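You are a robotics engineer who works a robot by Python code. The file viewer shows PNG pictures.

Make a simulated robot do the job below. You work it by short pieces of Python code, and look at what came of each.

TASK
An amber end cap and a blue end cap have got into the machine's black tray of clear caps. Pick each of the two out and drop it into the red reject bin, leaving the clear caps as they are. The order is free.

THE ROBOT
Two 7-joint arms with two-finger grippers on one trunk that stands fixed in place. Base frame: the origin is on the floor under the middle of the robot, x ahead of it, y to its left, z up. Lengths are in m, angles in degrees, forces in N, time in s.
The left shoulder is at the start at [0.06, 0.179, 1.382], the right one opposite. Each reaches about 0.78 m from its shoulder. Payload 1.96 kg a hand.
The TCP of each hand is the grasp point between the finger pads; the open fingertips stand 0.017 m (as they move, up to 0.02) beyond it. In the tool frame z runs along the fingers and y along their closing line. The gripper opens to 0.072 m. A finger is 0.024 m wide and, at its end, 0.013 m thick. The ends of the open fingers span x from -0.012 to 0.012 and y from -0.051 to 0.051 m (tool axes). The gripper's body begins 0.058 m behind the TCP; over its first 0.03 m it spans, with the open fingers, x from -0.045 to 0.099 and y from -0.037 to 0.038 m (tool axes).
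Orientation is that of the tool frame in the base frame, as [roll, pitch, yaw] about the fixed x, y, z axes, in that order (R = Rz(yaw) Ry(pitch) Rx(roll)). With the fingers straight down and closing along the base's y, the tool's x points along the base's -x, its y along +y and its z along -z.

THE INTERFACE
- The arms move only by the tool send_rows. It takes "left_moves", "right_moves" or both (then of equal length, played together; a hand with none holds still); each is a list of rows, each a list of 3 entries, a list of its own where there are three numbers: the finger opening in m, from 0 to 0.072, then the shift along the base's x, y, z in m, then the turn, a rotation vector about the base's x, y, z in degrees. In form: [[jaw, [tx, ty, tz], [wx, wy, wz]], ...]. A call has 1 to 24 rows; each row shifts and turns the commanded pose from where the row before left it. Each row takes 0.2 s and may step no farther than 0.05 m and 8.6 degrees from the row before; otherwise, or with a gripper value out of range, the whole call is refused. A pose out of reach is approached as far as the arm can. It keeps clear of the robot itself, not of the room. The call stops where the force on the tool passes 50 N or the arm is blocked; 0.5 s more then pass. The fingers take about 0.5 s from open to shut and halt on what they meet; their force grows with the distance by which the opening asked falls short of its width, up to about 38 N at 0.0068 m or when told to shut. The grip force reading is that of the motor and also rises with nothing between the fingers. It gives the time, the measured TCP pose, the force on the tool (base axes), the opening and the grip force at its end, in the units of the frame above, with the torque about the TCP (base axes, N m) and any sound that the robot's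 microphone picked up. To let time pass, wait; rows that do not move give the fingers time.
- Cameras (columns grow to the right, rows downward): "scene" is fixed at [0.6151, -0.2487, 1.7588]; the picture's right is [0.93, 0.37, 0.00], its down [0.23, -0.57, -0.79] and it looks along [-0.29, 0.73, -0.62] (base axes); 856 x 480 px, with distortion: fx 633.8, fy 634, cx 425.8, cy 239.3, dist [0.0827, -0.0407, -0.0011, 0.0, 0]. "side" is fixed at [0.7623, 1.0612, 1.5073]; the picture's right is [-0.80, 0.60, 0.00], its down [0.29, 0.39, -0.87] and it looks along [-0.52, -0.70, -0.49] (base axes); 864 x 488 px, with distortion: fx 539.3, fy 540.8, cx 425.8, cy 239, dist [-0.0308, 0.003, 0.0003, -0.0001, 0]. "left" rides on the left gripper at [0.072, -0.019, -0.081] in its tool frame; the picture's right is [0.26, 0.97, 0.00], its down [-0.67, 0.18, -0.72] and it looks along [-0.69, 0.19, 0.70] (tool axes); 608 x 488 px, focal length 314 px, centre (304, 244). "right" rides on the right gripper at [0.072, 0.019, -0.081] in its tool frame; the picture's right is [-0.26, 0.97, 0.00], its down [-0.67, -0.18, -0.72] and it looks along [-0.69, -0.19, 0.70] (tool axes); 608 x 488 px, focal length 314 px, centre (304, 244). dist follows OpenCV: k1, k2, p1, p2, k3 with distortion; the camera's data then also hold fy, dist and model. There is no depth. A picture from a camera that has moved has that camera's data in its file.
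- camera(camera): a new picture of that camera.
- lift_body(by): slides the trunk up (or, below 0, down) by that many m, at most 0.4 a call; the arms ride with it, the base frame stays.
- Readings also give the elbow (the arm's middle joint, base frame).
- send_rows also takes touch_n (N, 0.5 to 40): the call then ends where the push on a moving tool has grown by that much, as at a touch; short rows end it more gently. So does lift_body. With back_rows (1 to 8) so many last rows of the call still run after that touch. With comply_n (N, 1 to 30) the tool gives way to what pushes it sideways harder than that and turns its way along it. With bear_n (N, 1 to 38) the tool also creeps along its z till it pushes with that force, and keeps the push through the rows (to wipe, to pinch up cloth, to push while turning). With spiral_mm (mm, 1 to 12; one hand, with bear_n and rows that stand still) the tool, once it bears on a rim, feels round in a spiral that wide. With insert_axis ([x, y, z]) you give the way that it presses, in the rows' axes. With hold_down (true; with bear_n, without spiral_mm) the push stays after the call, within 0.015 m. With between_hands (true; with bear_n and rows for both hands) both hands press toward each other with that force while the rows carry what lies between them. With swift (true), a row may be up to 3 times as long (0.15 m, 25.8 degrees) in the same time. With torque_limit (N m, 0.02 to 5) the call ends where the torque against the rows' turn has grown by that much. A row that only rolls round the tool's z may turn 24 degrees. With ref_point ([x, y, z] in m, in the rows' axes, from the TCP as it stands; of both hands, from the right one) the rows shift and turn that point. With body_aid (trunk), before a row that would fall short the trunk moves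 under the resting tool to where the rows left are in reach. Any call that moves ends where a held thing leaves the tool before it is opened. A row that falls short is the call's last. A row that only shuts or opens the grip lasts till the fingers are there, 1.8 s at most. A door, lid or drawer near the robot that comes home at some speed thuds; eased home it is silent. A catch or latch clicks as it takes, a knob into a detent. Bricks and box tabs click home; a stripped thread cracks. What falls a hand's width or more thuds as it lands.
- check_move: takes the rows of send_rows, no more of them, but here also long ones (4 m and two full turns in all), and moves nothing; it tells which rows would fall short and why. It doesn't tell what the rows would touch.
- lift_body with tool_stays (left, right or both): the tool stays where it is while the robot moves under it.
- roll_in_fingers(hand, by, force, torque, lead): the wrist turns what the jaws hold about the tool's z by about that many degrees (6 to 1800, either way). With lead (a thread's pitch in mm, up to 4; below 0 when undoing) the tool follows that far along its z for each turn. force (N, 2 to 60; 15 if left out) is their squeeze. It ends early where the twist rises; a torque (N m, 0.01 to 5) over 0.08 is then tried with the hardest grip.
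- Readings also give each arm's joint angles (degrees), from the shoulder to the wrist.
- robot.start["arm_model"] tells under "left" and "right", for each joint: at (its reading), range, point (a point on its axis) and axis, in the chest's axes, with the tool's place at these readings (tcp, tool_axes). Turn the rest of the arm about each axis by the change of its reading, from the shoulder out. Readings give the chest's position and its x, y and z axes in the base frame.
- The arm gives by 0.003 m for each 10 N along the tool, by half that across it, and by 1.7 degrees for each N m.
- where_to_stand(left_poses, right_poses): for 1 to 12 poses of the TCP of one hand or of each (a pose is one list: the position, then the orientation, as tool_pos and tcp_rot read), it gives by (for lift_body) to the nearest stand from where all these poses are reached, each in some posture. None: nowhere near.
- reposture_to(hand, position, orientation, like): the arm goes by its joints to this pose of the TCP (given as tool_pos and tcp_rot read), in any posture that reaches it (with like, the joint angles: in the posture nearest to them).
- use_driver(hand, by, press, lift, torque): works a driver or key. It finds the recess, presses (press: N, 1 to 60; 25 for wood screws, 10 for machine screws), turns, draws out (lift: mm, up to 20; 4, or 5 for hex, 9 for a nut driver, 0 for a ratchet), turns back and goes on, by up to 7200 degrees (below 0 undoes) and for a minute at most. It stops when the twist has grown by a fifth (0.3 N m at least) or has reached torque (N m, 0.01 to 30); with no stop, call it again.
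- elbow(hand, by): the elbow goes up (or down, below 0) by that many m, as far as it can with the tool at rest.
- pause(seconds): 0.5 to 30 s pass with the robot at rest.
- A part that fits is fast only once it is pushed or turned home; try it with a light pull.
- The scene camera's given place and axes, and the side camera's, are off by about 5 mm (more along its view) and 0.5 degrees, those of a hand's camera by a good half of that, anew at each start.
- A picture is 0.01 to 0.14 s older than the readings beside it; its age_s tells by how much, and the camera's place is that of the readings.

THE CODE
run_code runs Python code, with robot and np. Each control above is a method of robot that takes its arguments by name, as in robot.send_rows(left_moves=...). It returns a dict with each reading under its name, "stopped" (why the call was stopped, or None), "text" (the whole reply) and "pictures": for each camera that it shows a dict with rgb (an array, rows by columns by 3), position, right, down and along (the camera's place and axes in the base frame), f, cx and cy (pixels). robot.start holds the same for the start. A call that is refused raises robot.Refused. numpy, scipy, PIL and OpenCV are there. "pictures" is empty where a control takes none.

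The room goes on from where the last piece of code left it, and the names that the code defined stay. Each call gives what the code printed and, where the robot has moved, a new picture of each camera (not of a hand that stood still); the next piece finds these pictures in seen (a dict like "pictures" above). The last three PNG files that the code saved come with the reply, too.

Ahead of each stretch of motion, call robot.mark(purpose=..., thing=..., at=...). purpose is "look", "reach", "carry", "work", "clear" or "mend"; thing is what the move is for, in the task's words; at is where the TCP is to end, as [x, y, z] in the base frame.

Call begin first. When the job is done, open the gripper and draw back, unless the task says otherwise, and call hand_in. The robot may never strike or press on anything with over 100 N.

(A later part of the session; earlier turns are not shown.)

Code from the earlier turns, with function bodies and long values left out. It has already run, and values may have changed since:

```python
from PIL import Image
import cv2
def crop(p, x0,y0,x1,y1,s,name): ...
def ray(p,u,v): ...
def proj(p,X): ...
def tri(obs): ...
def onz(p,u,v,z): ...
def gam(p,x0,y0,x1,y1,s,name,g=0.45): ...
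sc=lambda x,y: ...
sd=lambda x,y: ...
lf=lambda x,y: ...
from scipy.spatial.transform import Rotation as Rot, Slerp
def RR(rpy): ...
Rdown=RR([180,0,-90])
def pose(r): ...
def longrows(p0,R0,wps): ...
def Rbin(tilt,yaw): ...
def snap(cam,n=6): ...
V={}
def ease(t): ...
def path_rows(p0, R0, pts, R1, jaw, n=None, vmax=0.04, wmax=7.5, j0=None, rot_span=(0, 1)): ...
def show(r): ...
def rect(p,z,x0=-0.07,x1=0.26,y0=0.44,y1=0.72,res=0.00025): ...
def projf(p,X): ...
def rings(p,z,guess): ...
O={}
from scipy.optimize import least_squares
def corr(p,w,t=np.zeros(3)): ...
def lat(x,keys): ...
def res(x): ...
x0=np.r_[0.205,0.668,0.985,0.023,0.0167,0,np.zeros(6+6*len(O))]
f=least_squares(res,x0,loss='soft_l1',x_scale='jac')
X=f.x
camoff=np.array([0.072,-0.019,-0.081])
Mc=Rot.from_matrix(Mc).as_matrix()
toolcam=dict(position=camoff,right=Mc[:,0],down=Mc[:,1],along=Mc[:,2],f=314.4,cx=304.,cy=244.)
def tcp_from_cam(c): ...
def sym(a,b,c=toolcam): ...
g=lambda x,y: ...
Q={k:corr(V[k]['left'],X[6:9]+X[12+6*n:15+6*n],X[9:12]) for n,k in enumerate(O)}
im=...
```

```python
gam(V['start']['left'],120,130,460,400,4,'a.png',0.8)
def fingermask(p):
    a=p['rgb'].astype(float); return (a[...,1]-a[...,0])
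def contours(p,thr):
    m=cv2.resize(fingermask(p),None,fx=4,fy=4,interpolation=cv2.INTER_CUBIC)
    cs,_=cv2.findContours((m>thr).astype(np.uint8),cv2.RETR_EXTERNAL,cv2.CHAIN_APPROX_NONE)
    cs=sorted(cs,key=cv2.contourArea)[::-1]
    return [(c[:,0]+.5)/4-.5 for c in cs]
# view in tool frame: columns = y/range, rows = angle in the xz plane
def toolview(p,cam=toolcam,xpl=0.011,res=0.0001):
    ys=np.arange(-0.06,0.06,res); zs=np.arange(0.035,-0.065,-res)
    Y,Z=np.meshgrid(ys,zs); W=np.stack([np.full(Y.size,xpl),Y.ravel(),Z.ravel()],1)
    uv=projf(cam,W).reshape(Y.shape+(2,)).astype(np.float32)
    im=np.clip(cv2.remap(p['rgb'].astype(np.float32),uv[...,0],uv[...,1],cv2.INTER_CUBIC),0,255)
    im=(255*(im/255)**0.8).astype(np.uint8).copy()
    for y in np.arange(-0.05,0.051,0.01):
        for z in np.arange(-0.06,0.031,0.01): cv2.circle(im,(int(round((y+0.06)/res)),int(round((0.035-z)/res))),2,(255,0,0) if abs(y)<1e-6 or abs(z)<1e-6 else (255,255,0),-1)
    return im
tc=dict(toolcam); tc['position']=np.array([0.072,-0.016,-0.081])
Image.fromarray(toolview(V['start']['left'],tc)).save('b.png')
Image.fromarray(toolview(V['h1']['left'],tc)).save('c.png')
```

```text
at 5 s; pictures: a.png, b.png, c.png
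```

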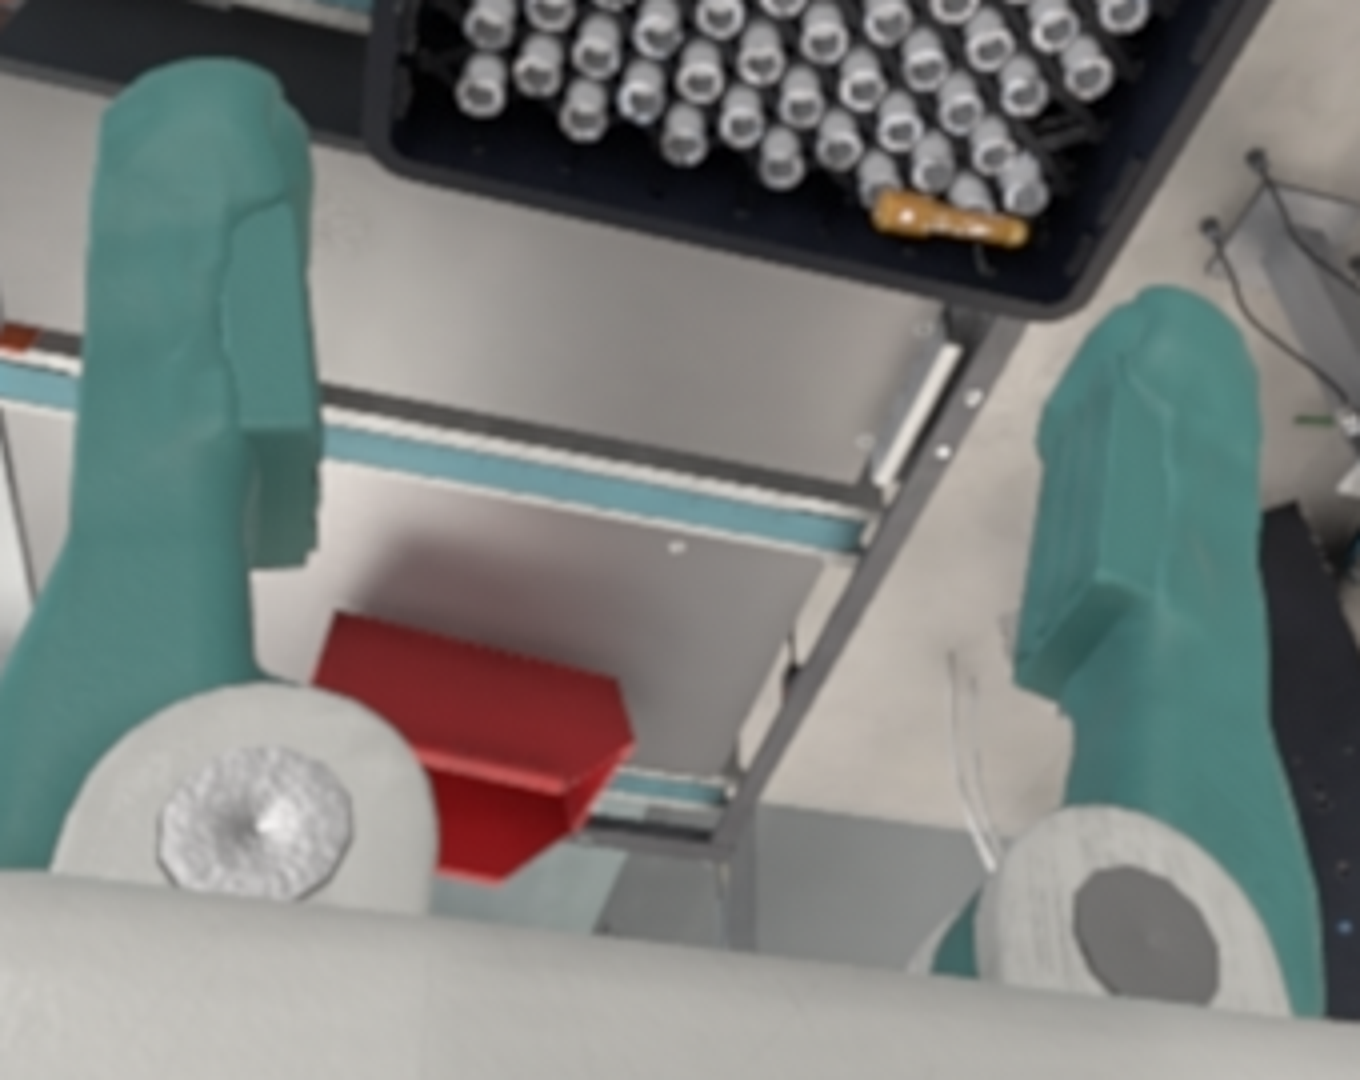

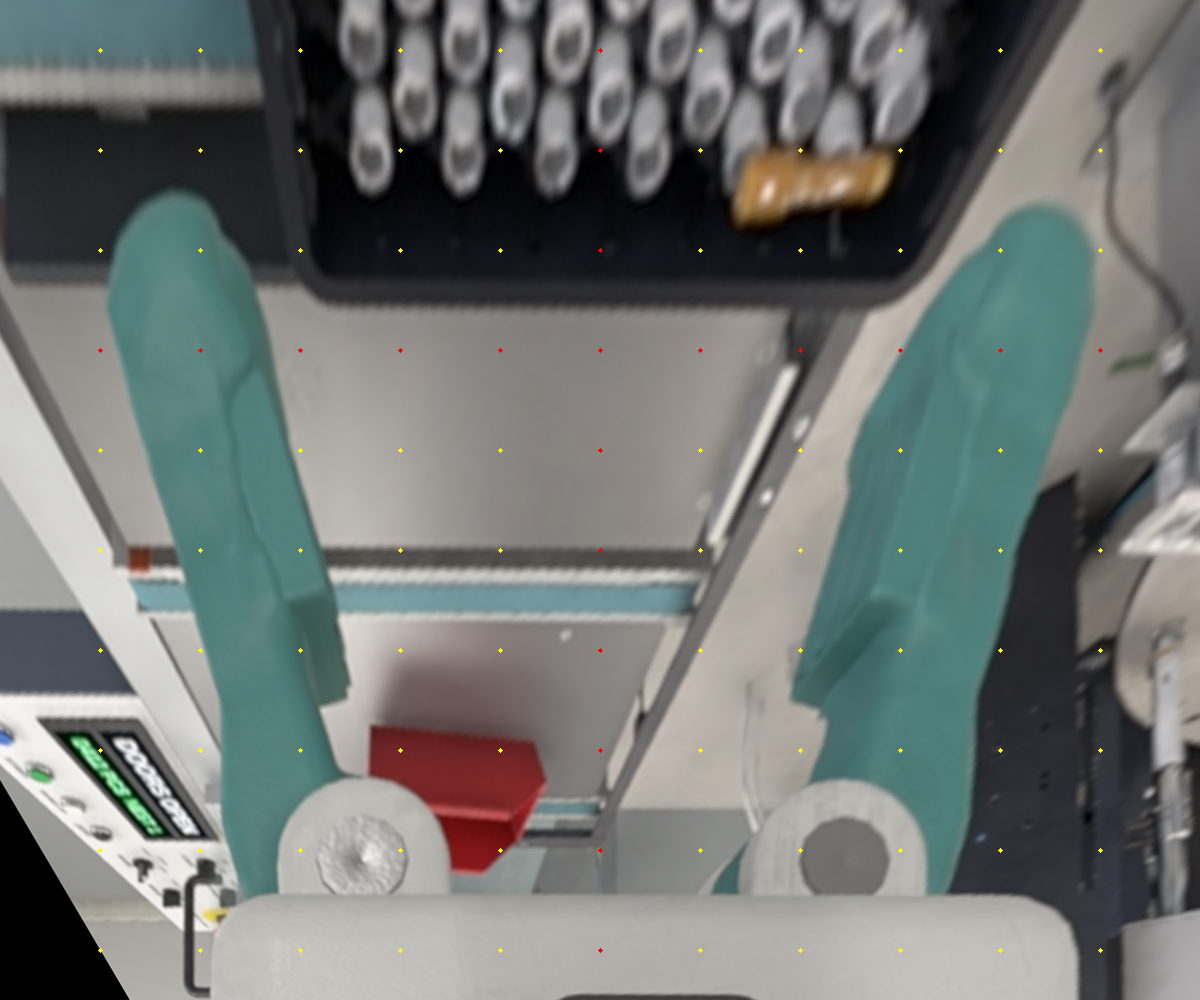

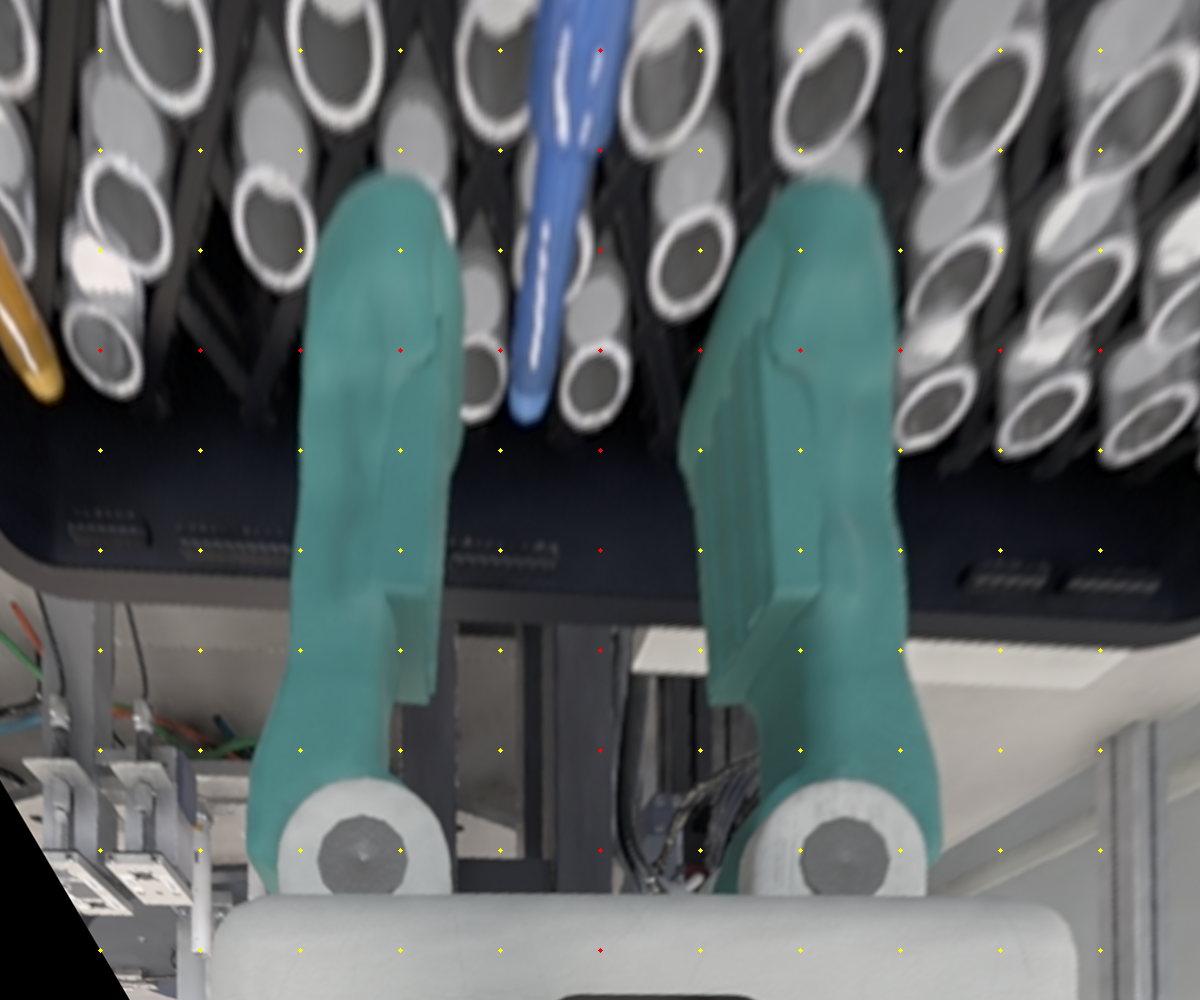

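```python
pc,Rc=tcp_from_cam(V['h1']['left'])
Rblue=RR([180,0,-88])
robot.mark(purpose='reach',thing='blue end cap',at=[0.1234,0.631,1.003])
rows=path_rows(pc,Rc,[[0.1234,0.631,1.035],[0.1234,0.631,1.013]],Rblue,0.024,n=6)
r=robot.send_rows(left_moves=rows); show(r)
def rec(k,r):
    V[k]={c:snap(c,4) for c in('left','scene','side')}; V[k]['r']=r
    p,R=tcp_from_cam(V[k]['left']); print('tcp by cam',p.round(4),R.as_euler('xyz',degrees=True).round(2)); return p,R
pc,Rc=rec('h2',r)
tc['position']=np.array([0.073,-0.0164,-0.081])
Image.fromarray(toolview(V['h2']['left'],tc,0.0105)).save('a.png')
gam(V['h2']['side'],550,235,640,335,10,'b.png',0.7)
gam(V['h2']['scene'],320,175,410,265,12,'c.png',0.7)
```

```text
{'stopped': None, 'clock': 6.6, 'left_tool_pos': [0.1226, 0.6299, 1.0152], 'left_tcp_rot': [179.9, 0.4, -87.5], 'left_force': [0.2, -0.1, 0.6], 'left_wrist_torque': [0.02, -0.01, 0.02], 'left_width': 0.024, 'left_finger_force': 0.1, 'left_joint angles': [73.0, 68.0, -12.2, 81.9, 21.6, 32.0, -3.6], 'left_elbow': [0.1339, 0.4317, 1.4507], "left joints allow a turn about the tool's z of": [220.0, -200.0], 'chest position': [0.0009, 0.0035, 1.3812]}
tcp by cam [0.1221 0.6285 1.0141] [179.98   0.19 -87.66]
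at 7 s; pictures: scene, left, side, a.png, b.png, c.png
```

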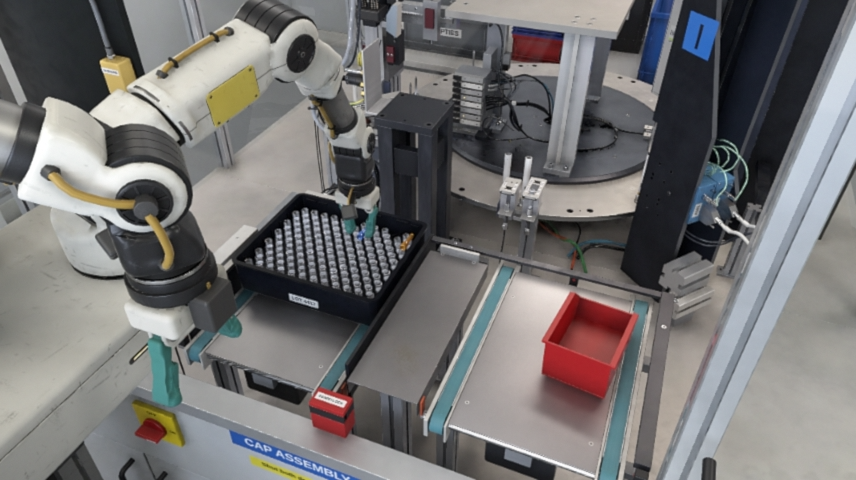

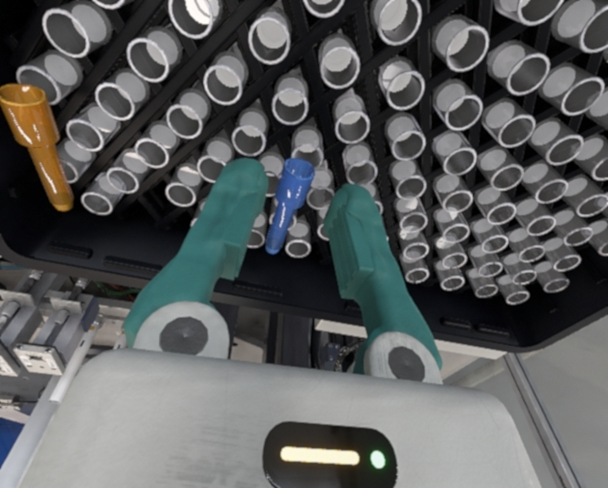

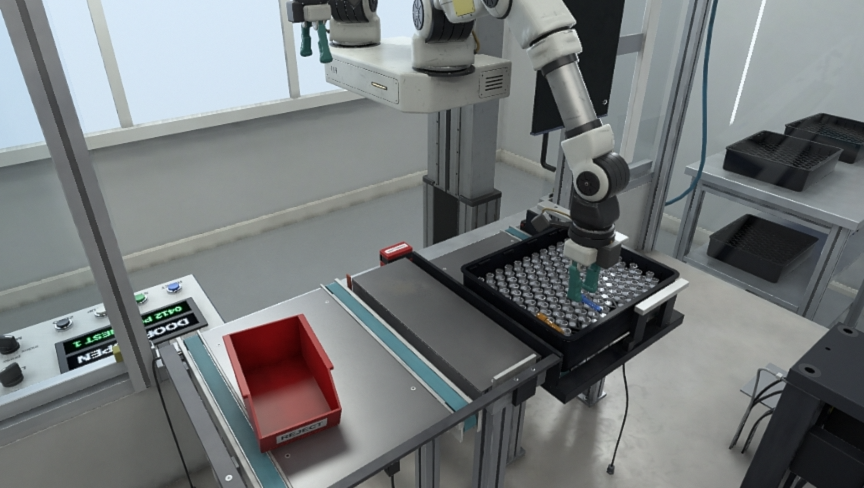

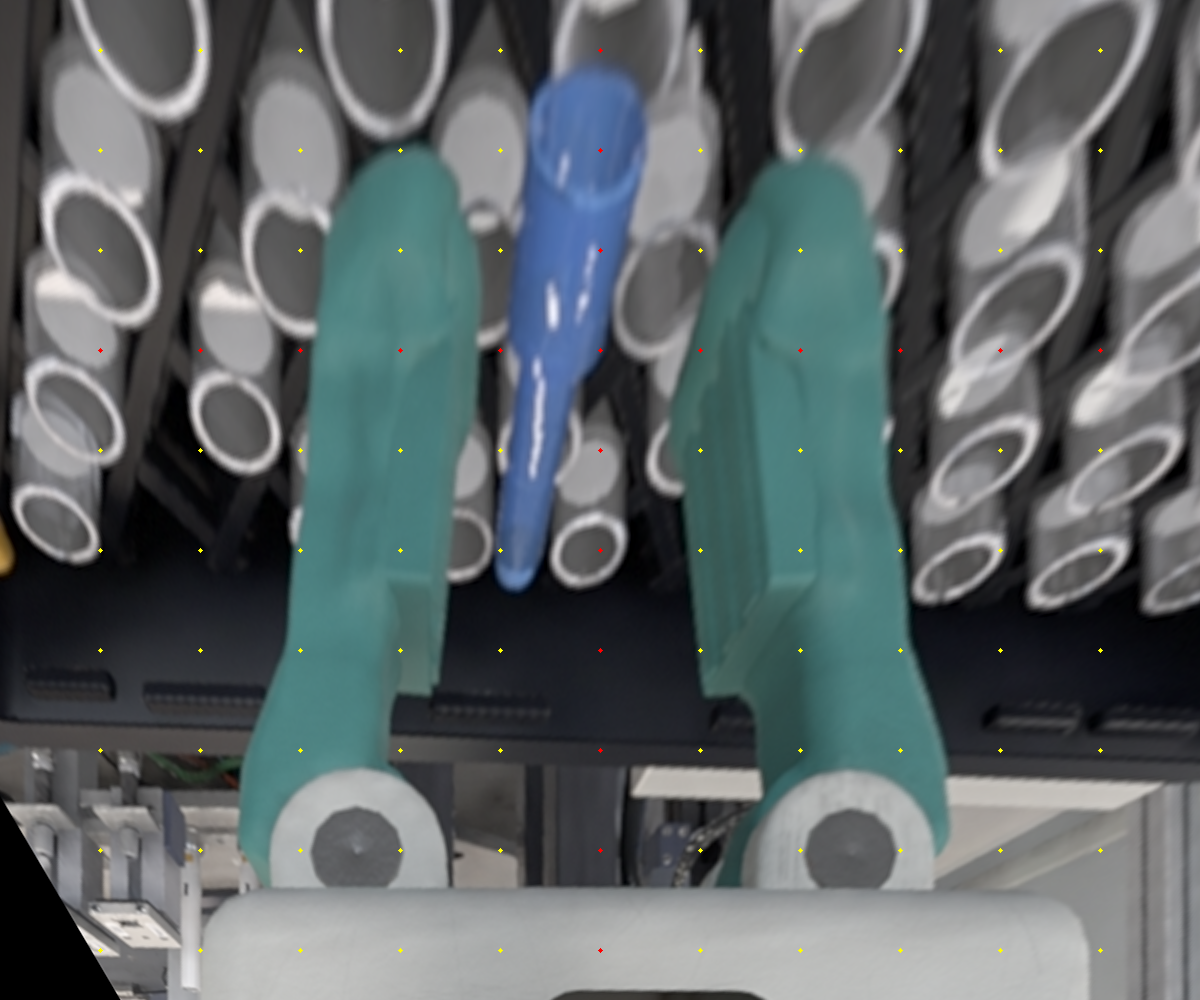

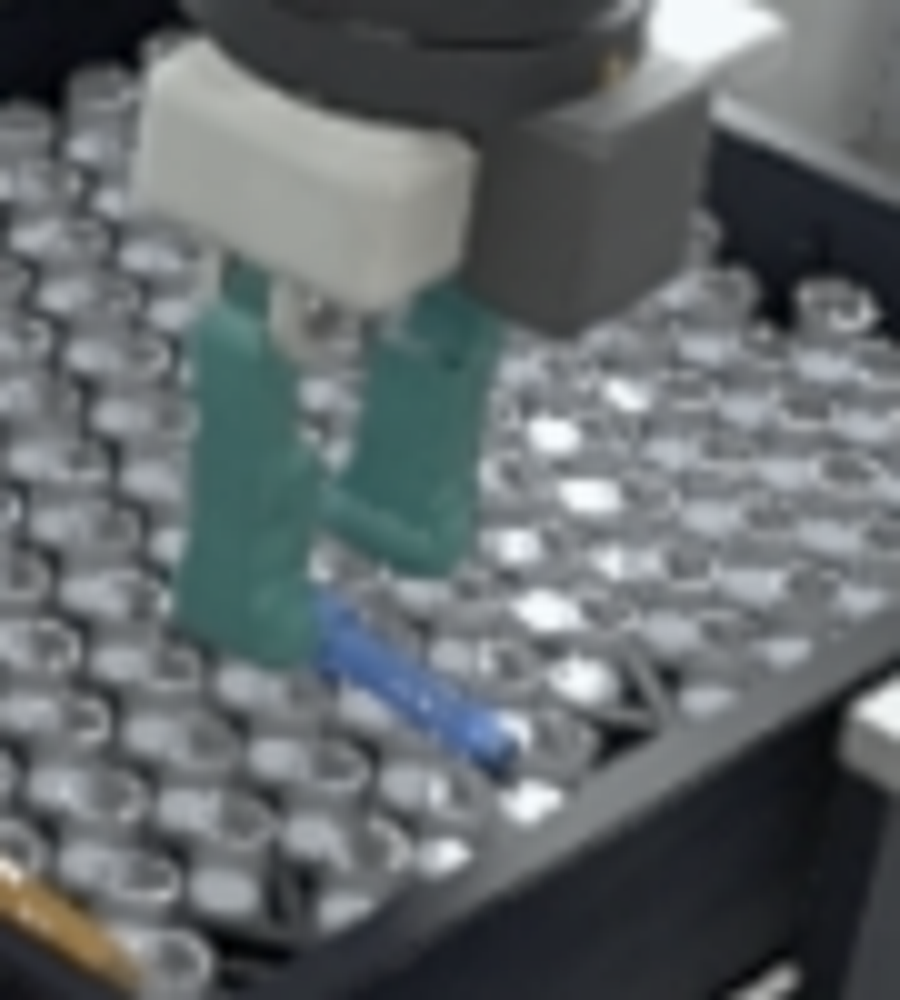

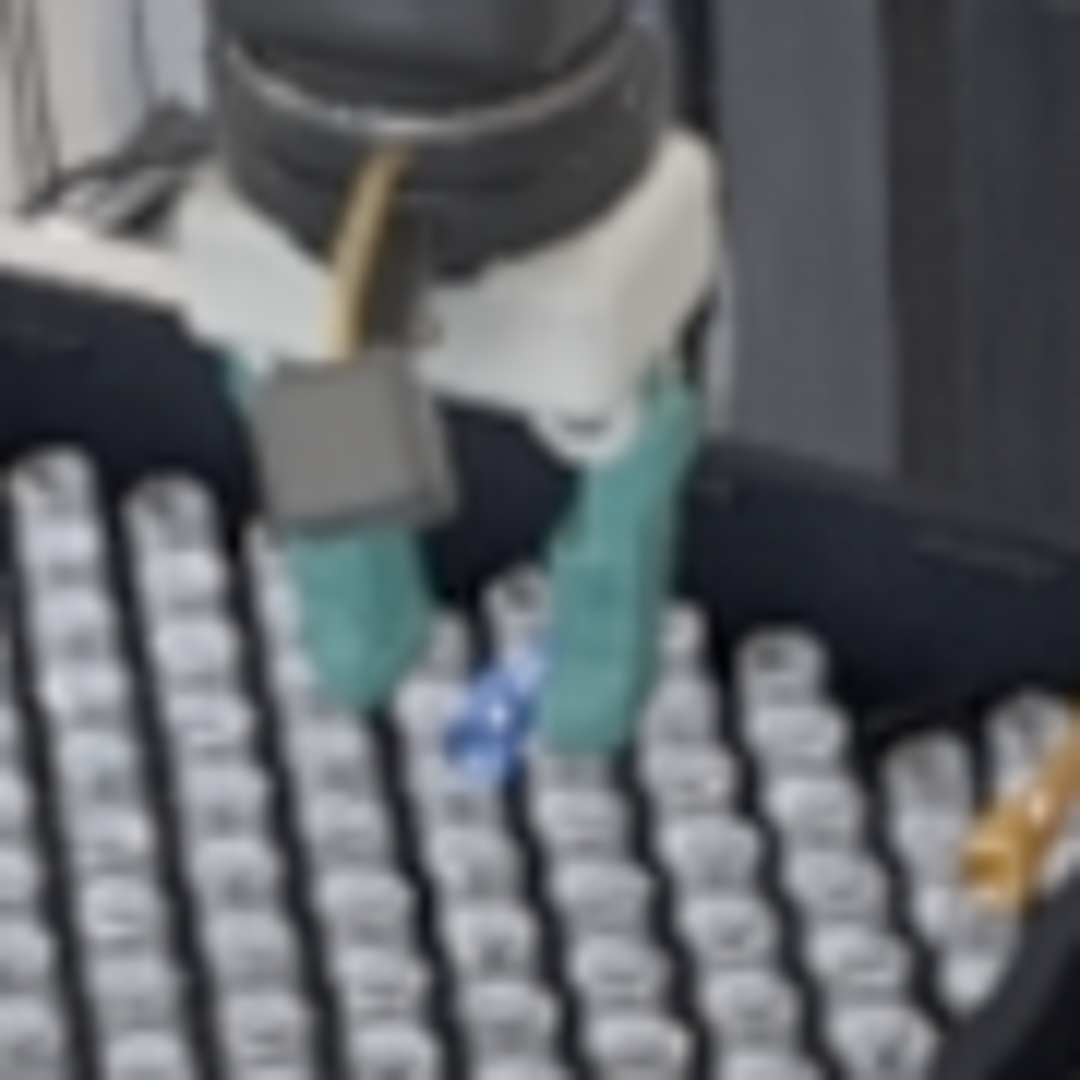

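```python
LAT=np.array([0.2031,0.6700,0.9815,0.0235,0.017,-0.144])
def locate(c,verbose=True):
    q=corr(c,X[6:9],Mc.T@(tc['position']-camoff))
    for it in range(2):
        def guess(i,j):
            w=lat(LAT,[(i,j)])[0]; return (w[0]+0.07)/0.00025,(0.72-w[1])/0.00025
        o=rings(q,LAT[2],guess); keys=list(o); uv=np.array([o[k] for k in keys])
        f=least_squares(lambda e:(projf(corr(q,e[:3],e[3:]),lat(LAT,keys))-uv).ravel(),np.zeros(6),loss='soft_l1',f_scale=0.5,x_scale='jac')
        q=corr(q,f.x[:3],f.x[3:])
    M=Rot.from_matrix(np.stack([q['right'],q['down'],q['along']],1)); R=M*Rot.from_matrix(Mc).inv()
    p=q['position']-R.apply(tc['position'])
    if verbose: print(len(keys),'rings, med err',np.median(abs(f.fun)).round(2),'TCP',p.round(4),R.as_euler('xyz',degrees=True).round(2))
    return q,p,R
Q={}
for k in V: Q[k],pl,Rl=locate(V[k]['left'])
for nm,k in(('a.png','h1'),('b.png','h2'),('c.png','start')):
    im,xs,ys=rect(Q[k],0.9877,0.10,0.26,0.59,0.72,0.000125); im=(255*(np.clip(im,0,255)/255)**0.8).astype(np.uint8).copy()
    Image.fromarray(im).save(nm)
```

```text
28 rings, med err 0.29 TCP [0.0688 0.536  1.2794] [-178.09   -0.72  179.96]
60 rings, med err 0.18 TCP [0.1258 0.6237 1.054 ] [179.84  -0.25 -86.96]
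48 rings, med err 0.26 TCP [0.1221 0.6297 1.0118] [-179.91   -0.04  -87.47]
at 7 s; pictures: a.png, b.png, c.png
```

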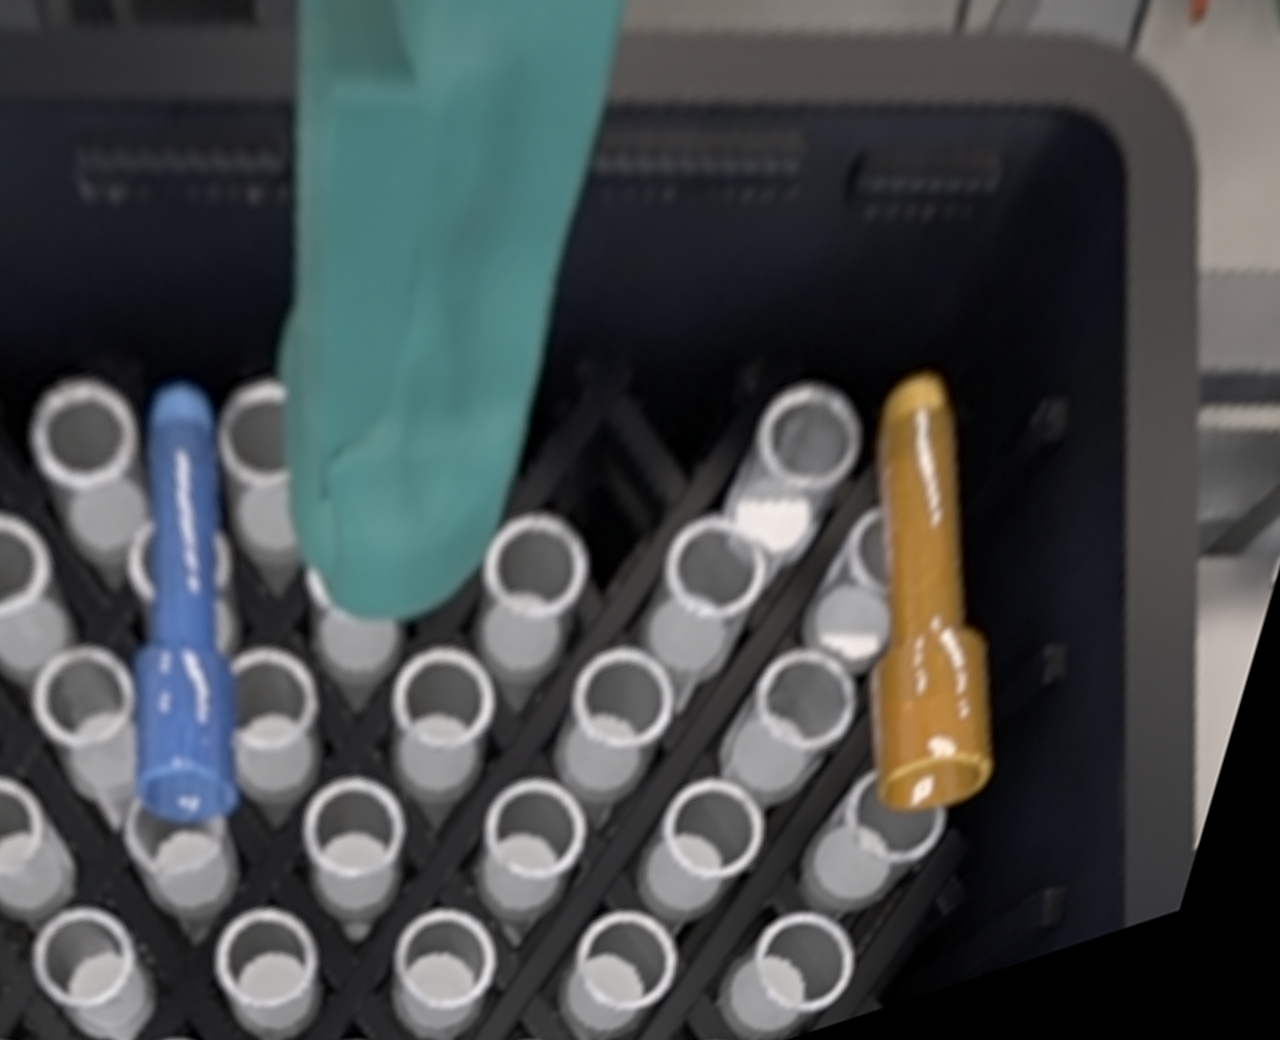

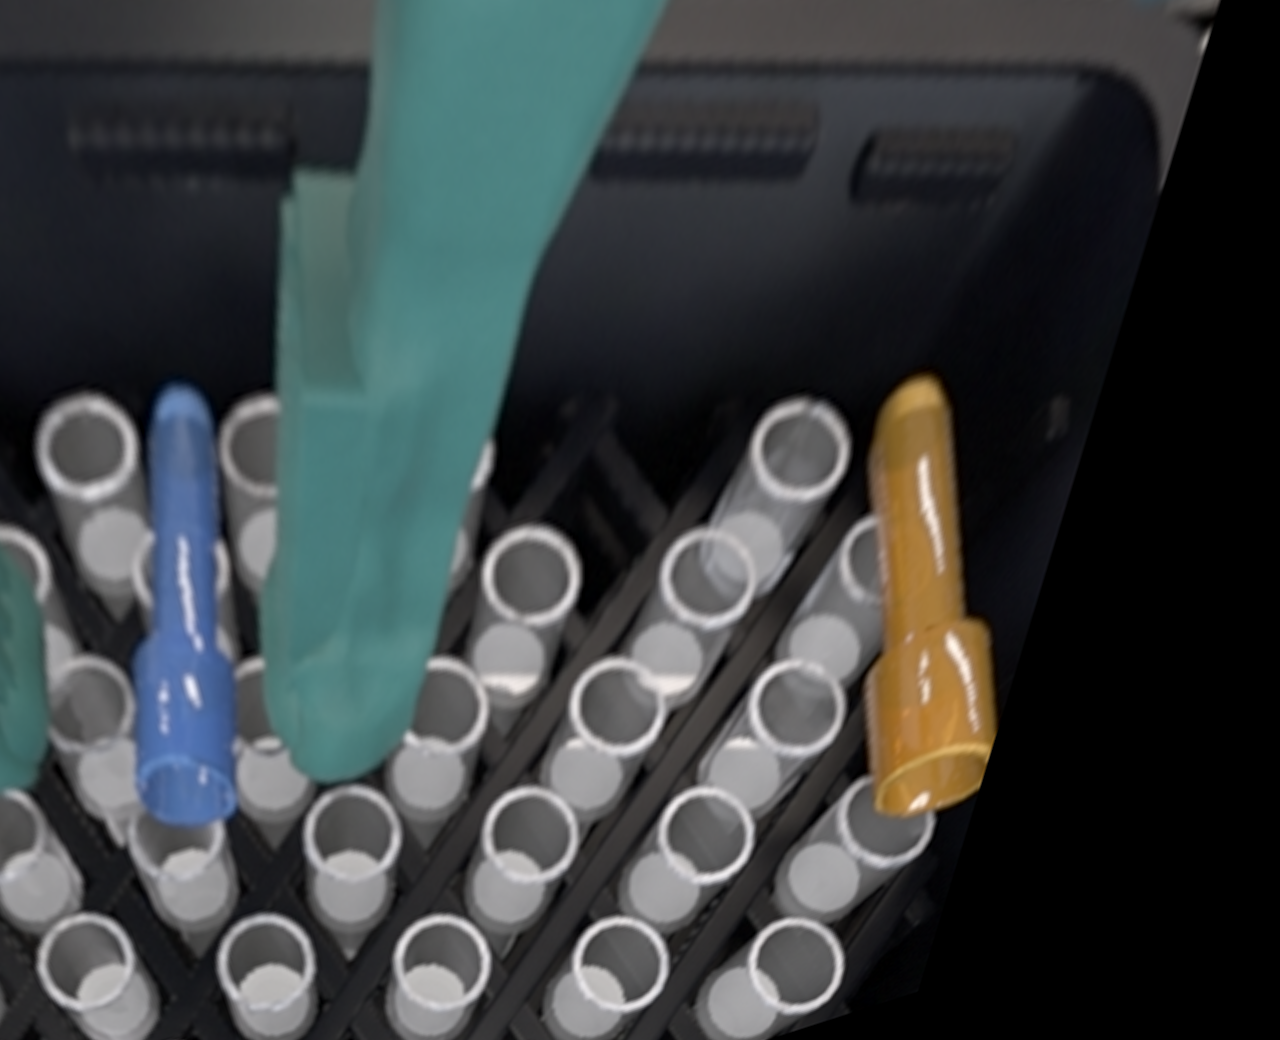

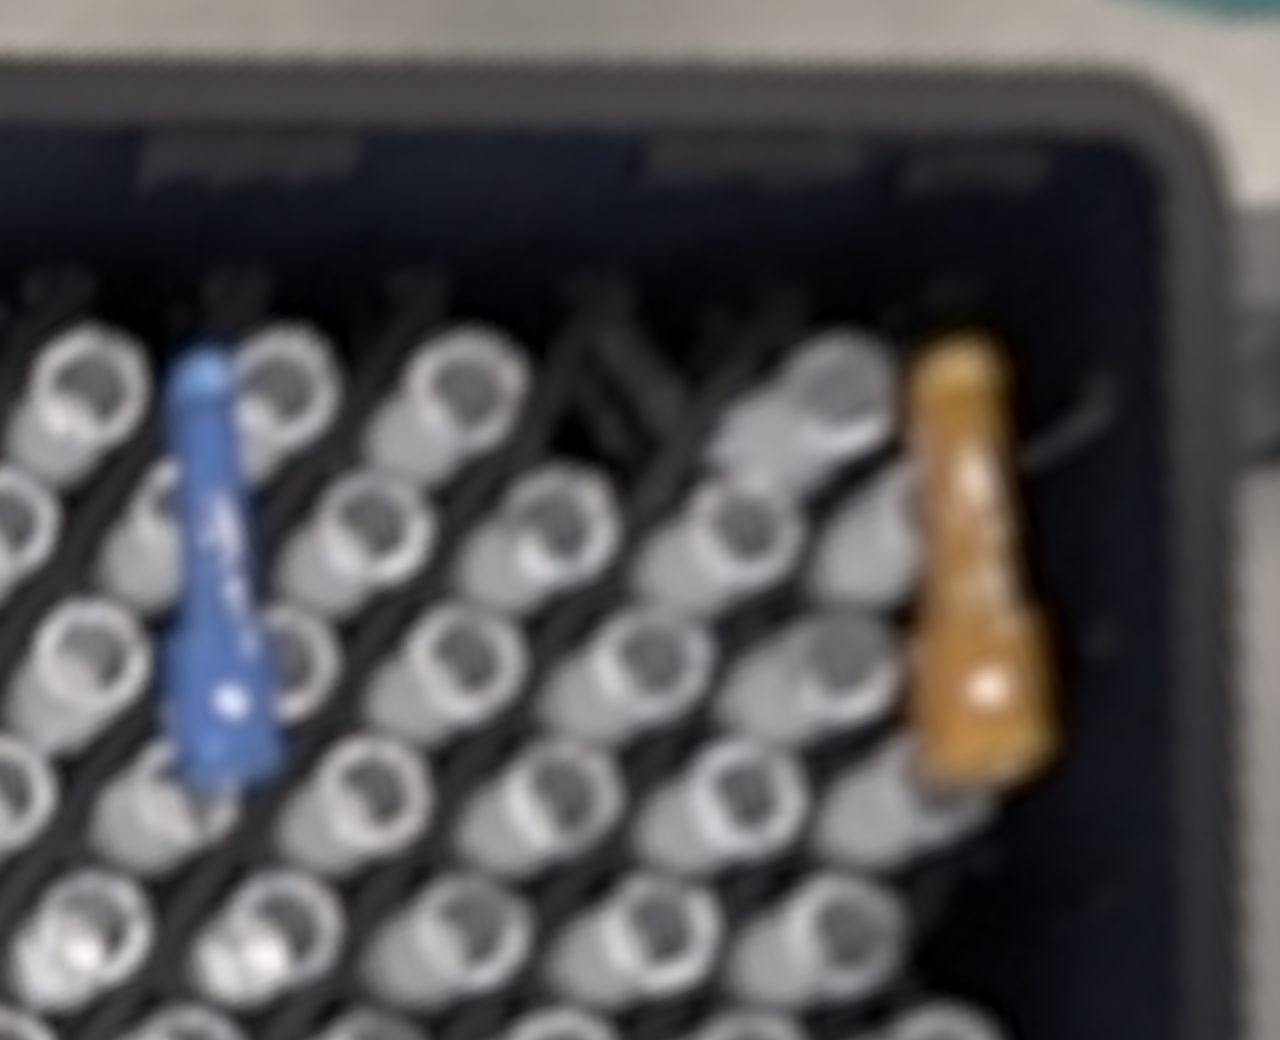

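```python
Z=[0.,0.,0.]
rows=[[0.024,[0.0006,0.0004,-0.003],Z],[0.024,[0.0005,0.0003,-0.003],Z],[0.024,[0,0,-0.0015],Z]]+[[0.024,[0,0,-0.0005],Z]]*8+[[0.024,[0,0,0.001],Z]]
r=robot.send_rows(left_moves=rows,touch_n=2.0,back_rows=1); print(r['text'])
pc,Rc=rec('h3',r)
Q['h3'],pl,Rl=locate(V['h3']['left'])
Image.fromarray(toolview(V['h3']['left'],tc,0.0105)).save('a.png')
```

```text
clock: 9.3
left_tool_pos: [0.125, 0.6311, 1.0057]
left_tcp_rot: [-179.9, 0.2, -87.9]
left_force: [0.8, -1.0, 0.4]
left_wrist_torque: [-0.02, 0.0, 0.02]
left_width: 0.024
left_finger_force: 0.2
left_joint angles: [73.1, 69.7, -12.0, 80.3, 21.5, 31.9, -3.7]
left_elbow: [0.1323, 0.4352, 1.4465]
right_tool_pos: [0.2752, 0.0448, 1.3148]
right_tcp_rot: [179.9, 0.2, -179.9]
right_force: [-0.6, -0.8, -1.0]
right_wrist_torque: [-0.02, -0.01, 0.03]
right_width: 0.072
right_finger_force: 0.0
right_joint angles: [-39.0, -1.1, 6.7, 125.8, 0.1, 55.0, 45.6]
right_elbow: [0.0783, -0.1592, 1.6534]
left joints allow a turn about the tool's z of: [210.0, -200.0]
a touch in row 10; it went on from row 12
trunk travel left (down, up): [-0.927, 0.063]
chest position: [0.001, 0.0035, 1.3812]
chest axes: [[1.0, 0.0, -0.0004], [0.0, 1.0, -0.002], [0.0004, 0.002, 1.0]]
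tcp by cam [0.1245 0.6305 1.0051] [179.94   0.21 -88.14]
43 rings, med err 0.24 TCP [0.1237 0.6308 1.0034] [-179.95   -0.06  -87.96]
at 9 s; pictures: scene, left, side, a.png
```

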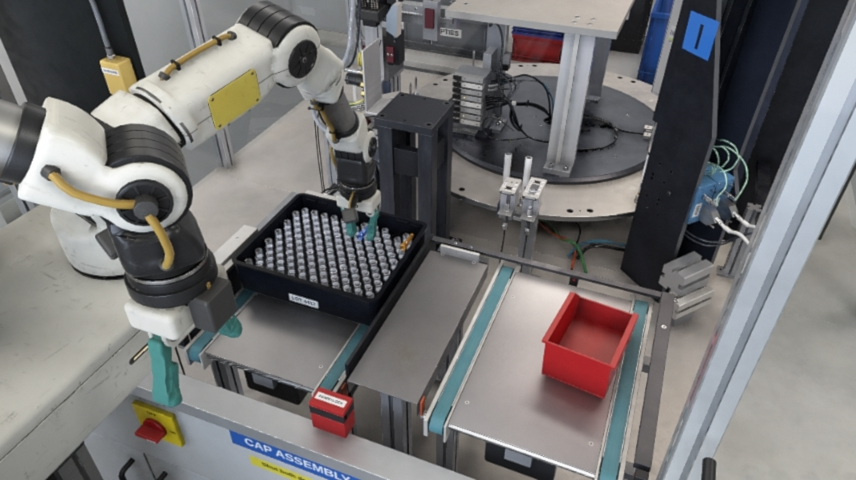

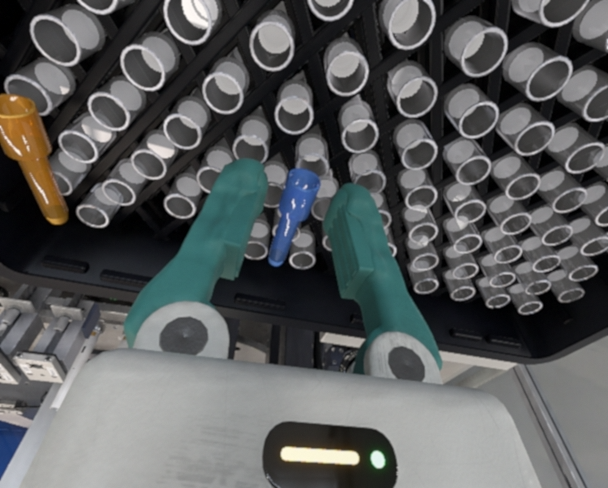

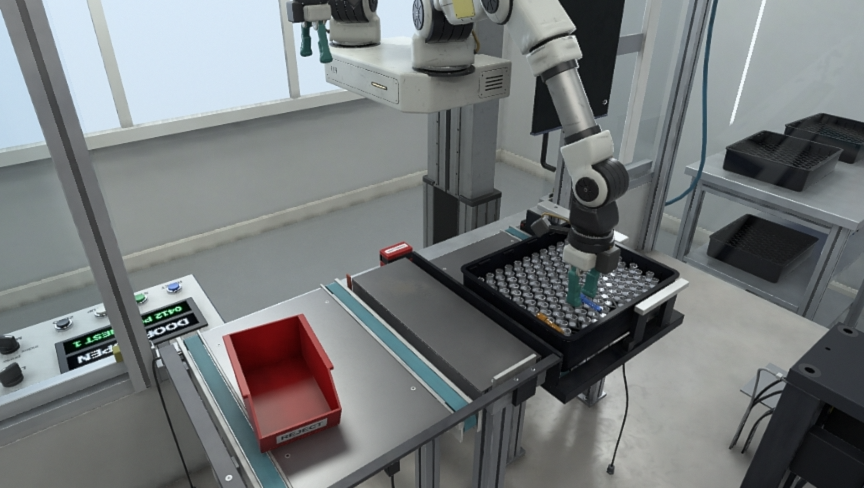

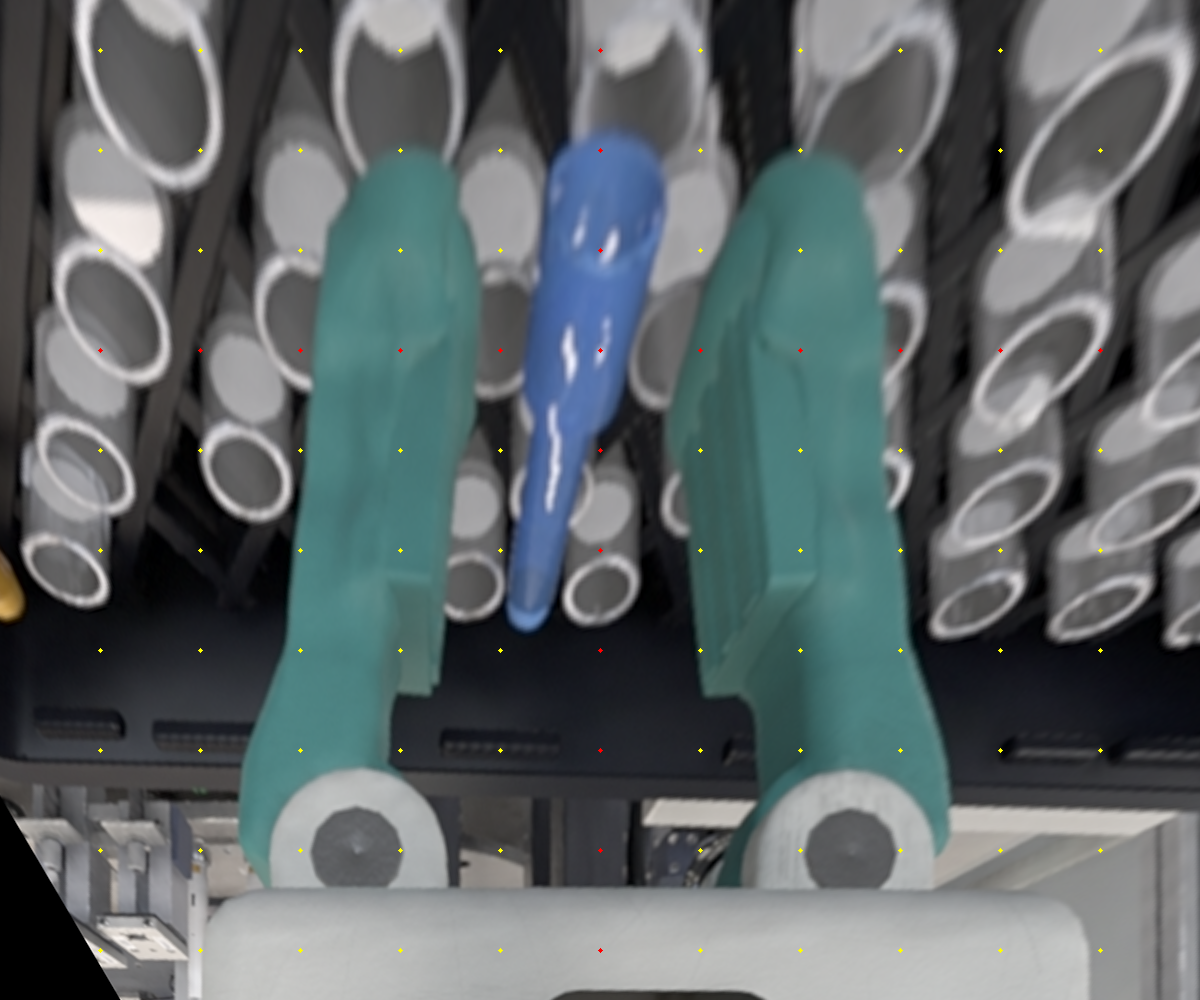

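```python
r=robot.send_rows(left_moves=[[0.015,Z,Z],[0.008,Z,Z],[0.008,Z,Z]]); show(r)
pc,Rc=rec('g1',r)
Image.fromarray(toolview(V['g1']['left'],tc,0.0105)).save('a.png')
for tilt,yaw in [(0,-20),(0,-55),(10,-55),(15,-55),(20,-55)]:
    for yw in (0,-30):
        ax=Rot.from_euler('z',yaw,degrees=True).apply([1,0,0])
        Rb=Rot.from_rotvec(ax*tilt,degrees=True)*Rot.from_euler('z',yw,degrees=True)*Rdown
        c=robot.check_move(left_moves=longrows(pc,Rc,[(0.008,[0.124,0.63,1.08],Rc),(0.008,[0.56,0.51,1.09],Rb),(0.008,[0.59,0.505,1.02],Rb)]))
        print(tilt,yaw,yw,c['text'])
```

```text
{'stopped': None, 'clock': 10.7, 'left_tool_pos': [0.1242, 0.6327, 1.0066], 'left_tcp_rot': [-179.6, 0.3, -88.1], 'left_force': [0.2, 0.2, 0.4], 'left_mean force': [0.17, 0.01, -0.05], 'left_wrist_torque': [0.02, -0.01, 0.01], 'left_width': 0.0122, 'left_finger_force': 17.0, 'left_joint angles': [73.5, 69.6, -11.6, 80.2, 21.6, 32.0, -4.1], 'left_elbow': [0.1288, 0.4344, 1.4412], "left joints allow a turn about the tool's z of": [210.0, -200.0], 'chest position': [0.001, 0.0035, 1.3812]}
tcp by cam [0.1245 0.6317 1.0061] [-179.67    0.17  -88.13]
0 -20 0 left hand would fall short: row 2, 3 (row 2: joint 6 at its end (1 is at the shoulder); short by 0.084 m and 0.0 degrees; no clear posture reaches the last pose from here; with body_aid the robot looks for a place from which the rows are in reach)
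0 -20 -30 left hand would fall short: row 2, 3 (row 2: joint 6 at its end (1 is at the shoulder); short by 0.083 m and 6.0 degrees; no clear posture reaches the last pose from here; with body_aid the robot looks for a place from which the rows are in reach)
0 -55 0 left hand would fall short: row 2, 3 (row 2: joint 6 at its end (1 is at the shoulder); short by 0.084 m and 0.0 degrees; no clear posture reaches the last pose from here; with body_aid the robot looks for a place from which the rows are in reach)
0 -55 -30 left hand would fall short: row 2, 3 (row 2: joint 6 at its end (1 is at the shoulder); short by 0.083 m and 6.0 degrees; no clear posture reaches the last pose from here; with body_aid the robot looks for a place from which the rows are in reach)
10 -55 0 left hand would fall short: row 3 (row 3: joint 6 at its end (1 is at the shoulder); short by 0.056 m and 0.0 degrees; no clear posture reaches the last pose from here; with body_aid the robot looks for a place from which the rows are in reach)
10 -55 -30 left hand would fall short: row 3 (row 3: joint 6 at its end (1 is at the shoulder); short by 0.055 m and 0.0 degrees; no clear posture reaches the last pose from here; with body_aid the robot looks for a place from which the rows are in reach)
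15 -55 0 left hand would fall short: row 3 (row 3: joint 6 at its end (1 is at the shoulder); short by 0.022 m and 0.0 degrees; the last pose is in reach with the trunk moved by -0.05 m; with body_aid the robot looks for a place from which the rows are in reach)
15 -55 -30 left hand would fall short: row 3 (row 3: the arm is stretched; short by 0.022 m and 0.0 degrees; the last pose is in reach with the trunk moved by -0.05 m; with body_aid the robot looks for a place from which the rows are in reach)
20 -55 0 every row is in reach
20 -55 -30 every row is in reach
at 11 s; pictures: scene, left, side, a.png
```

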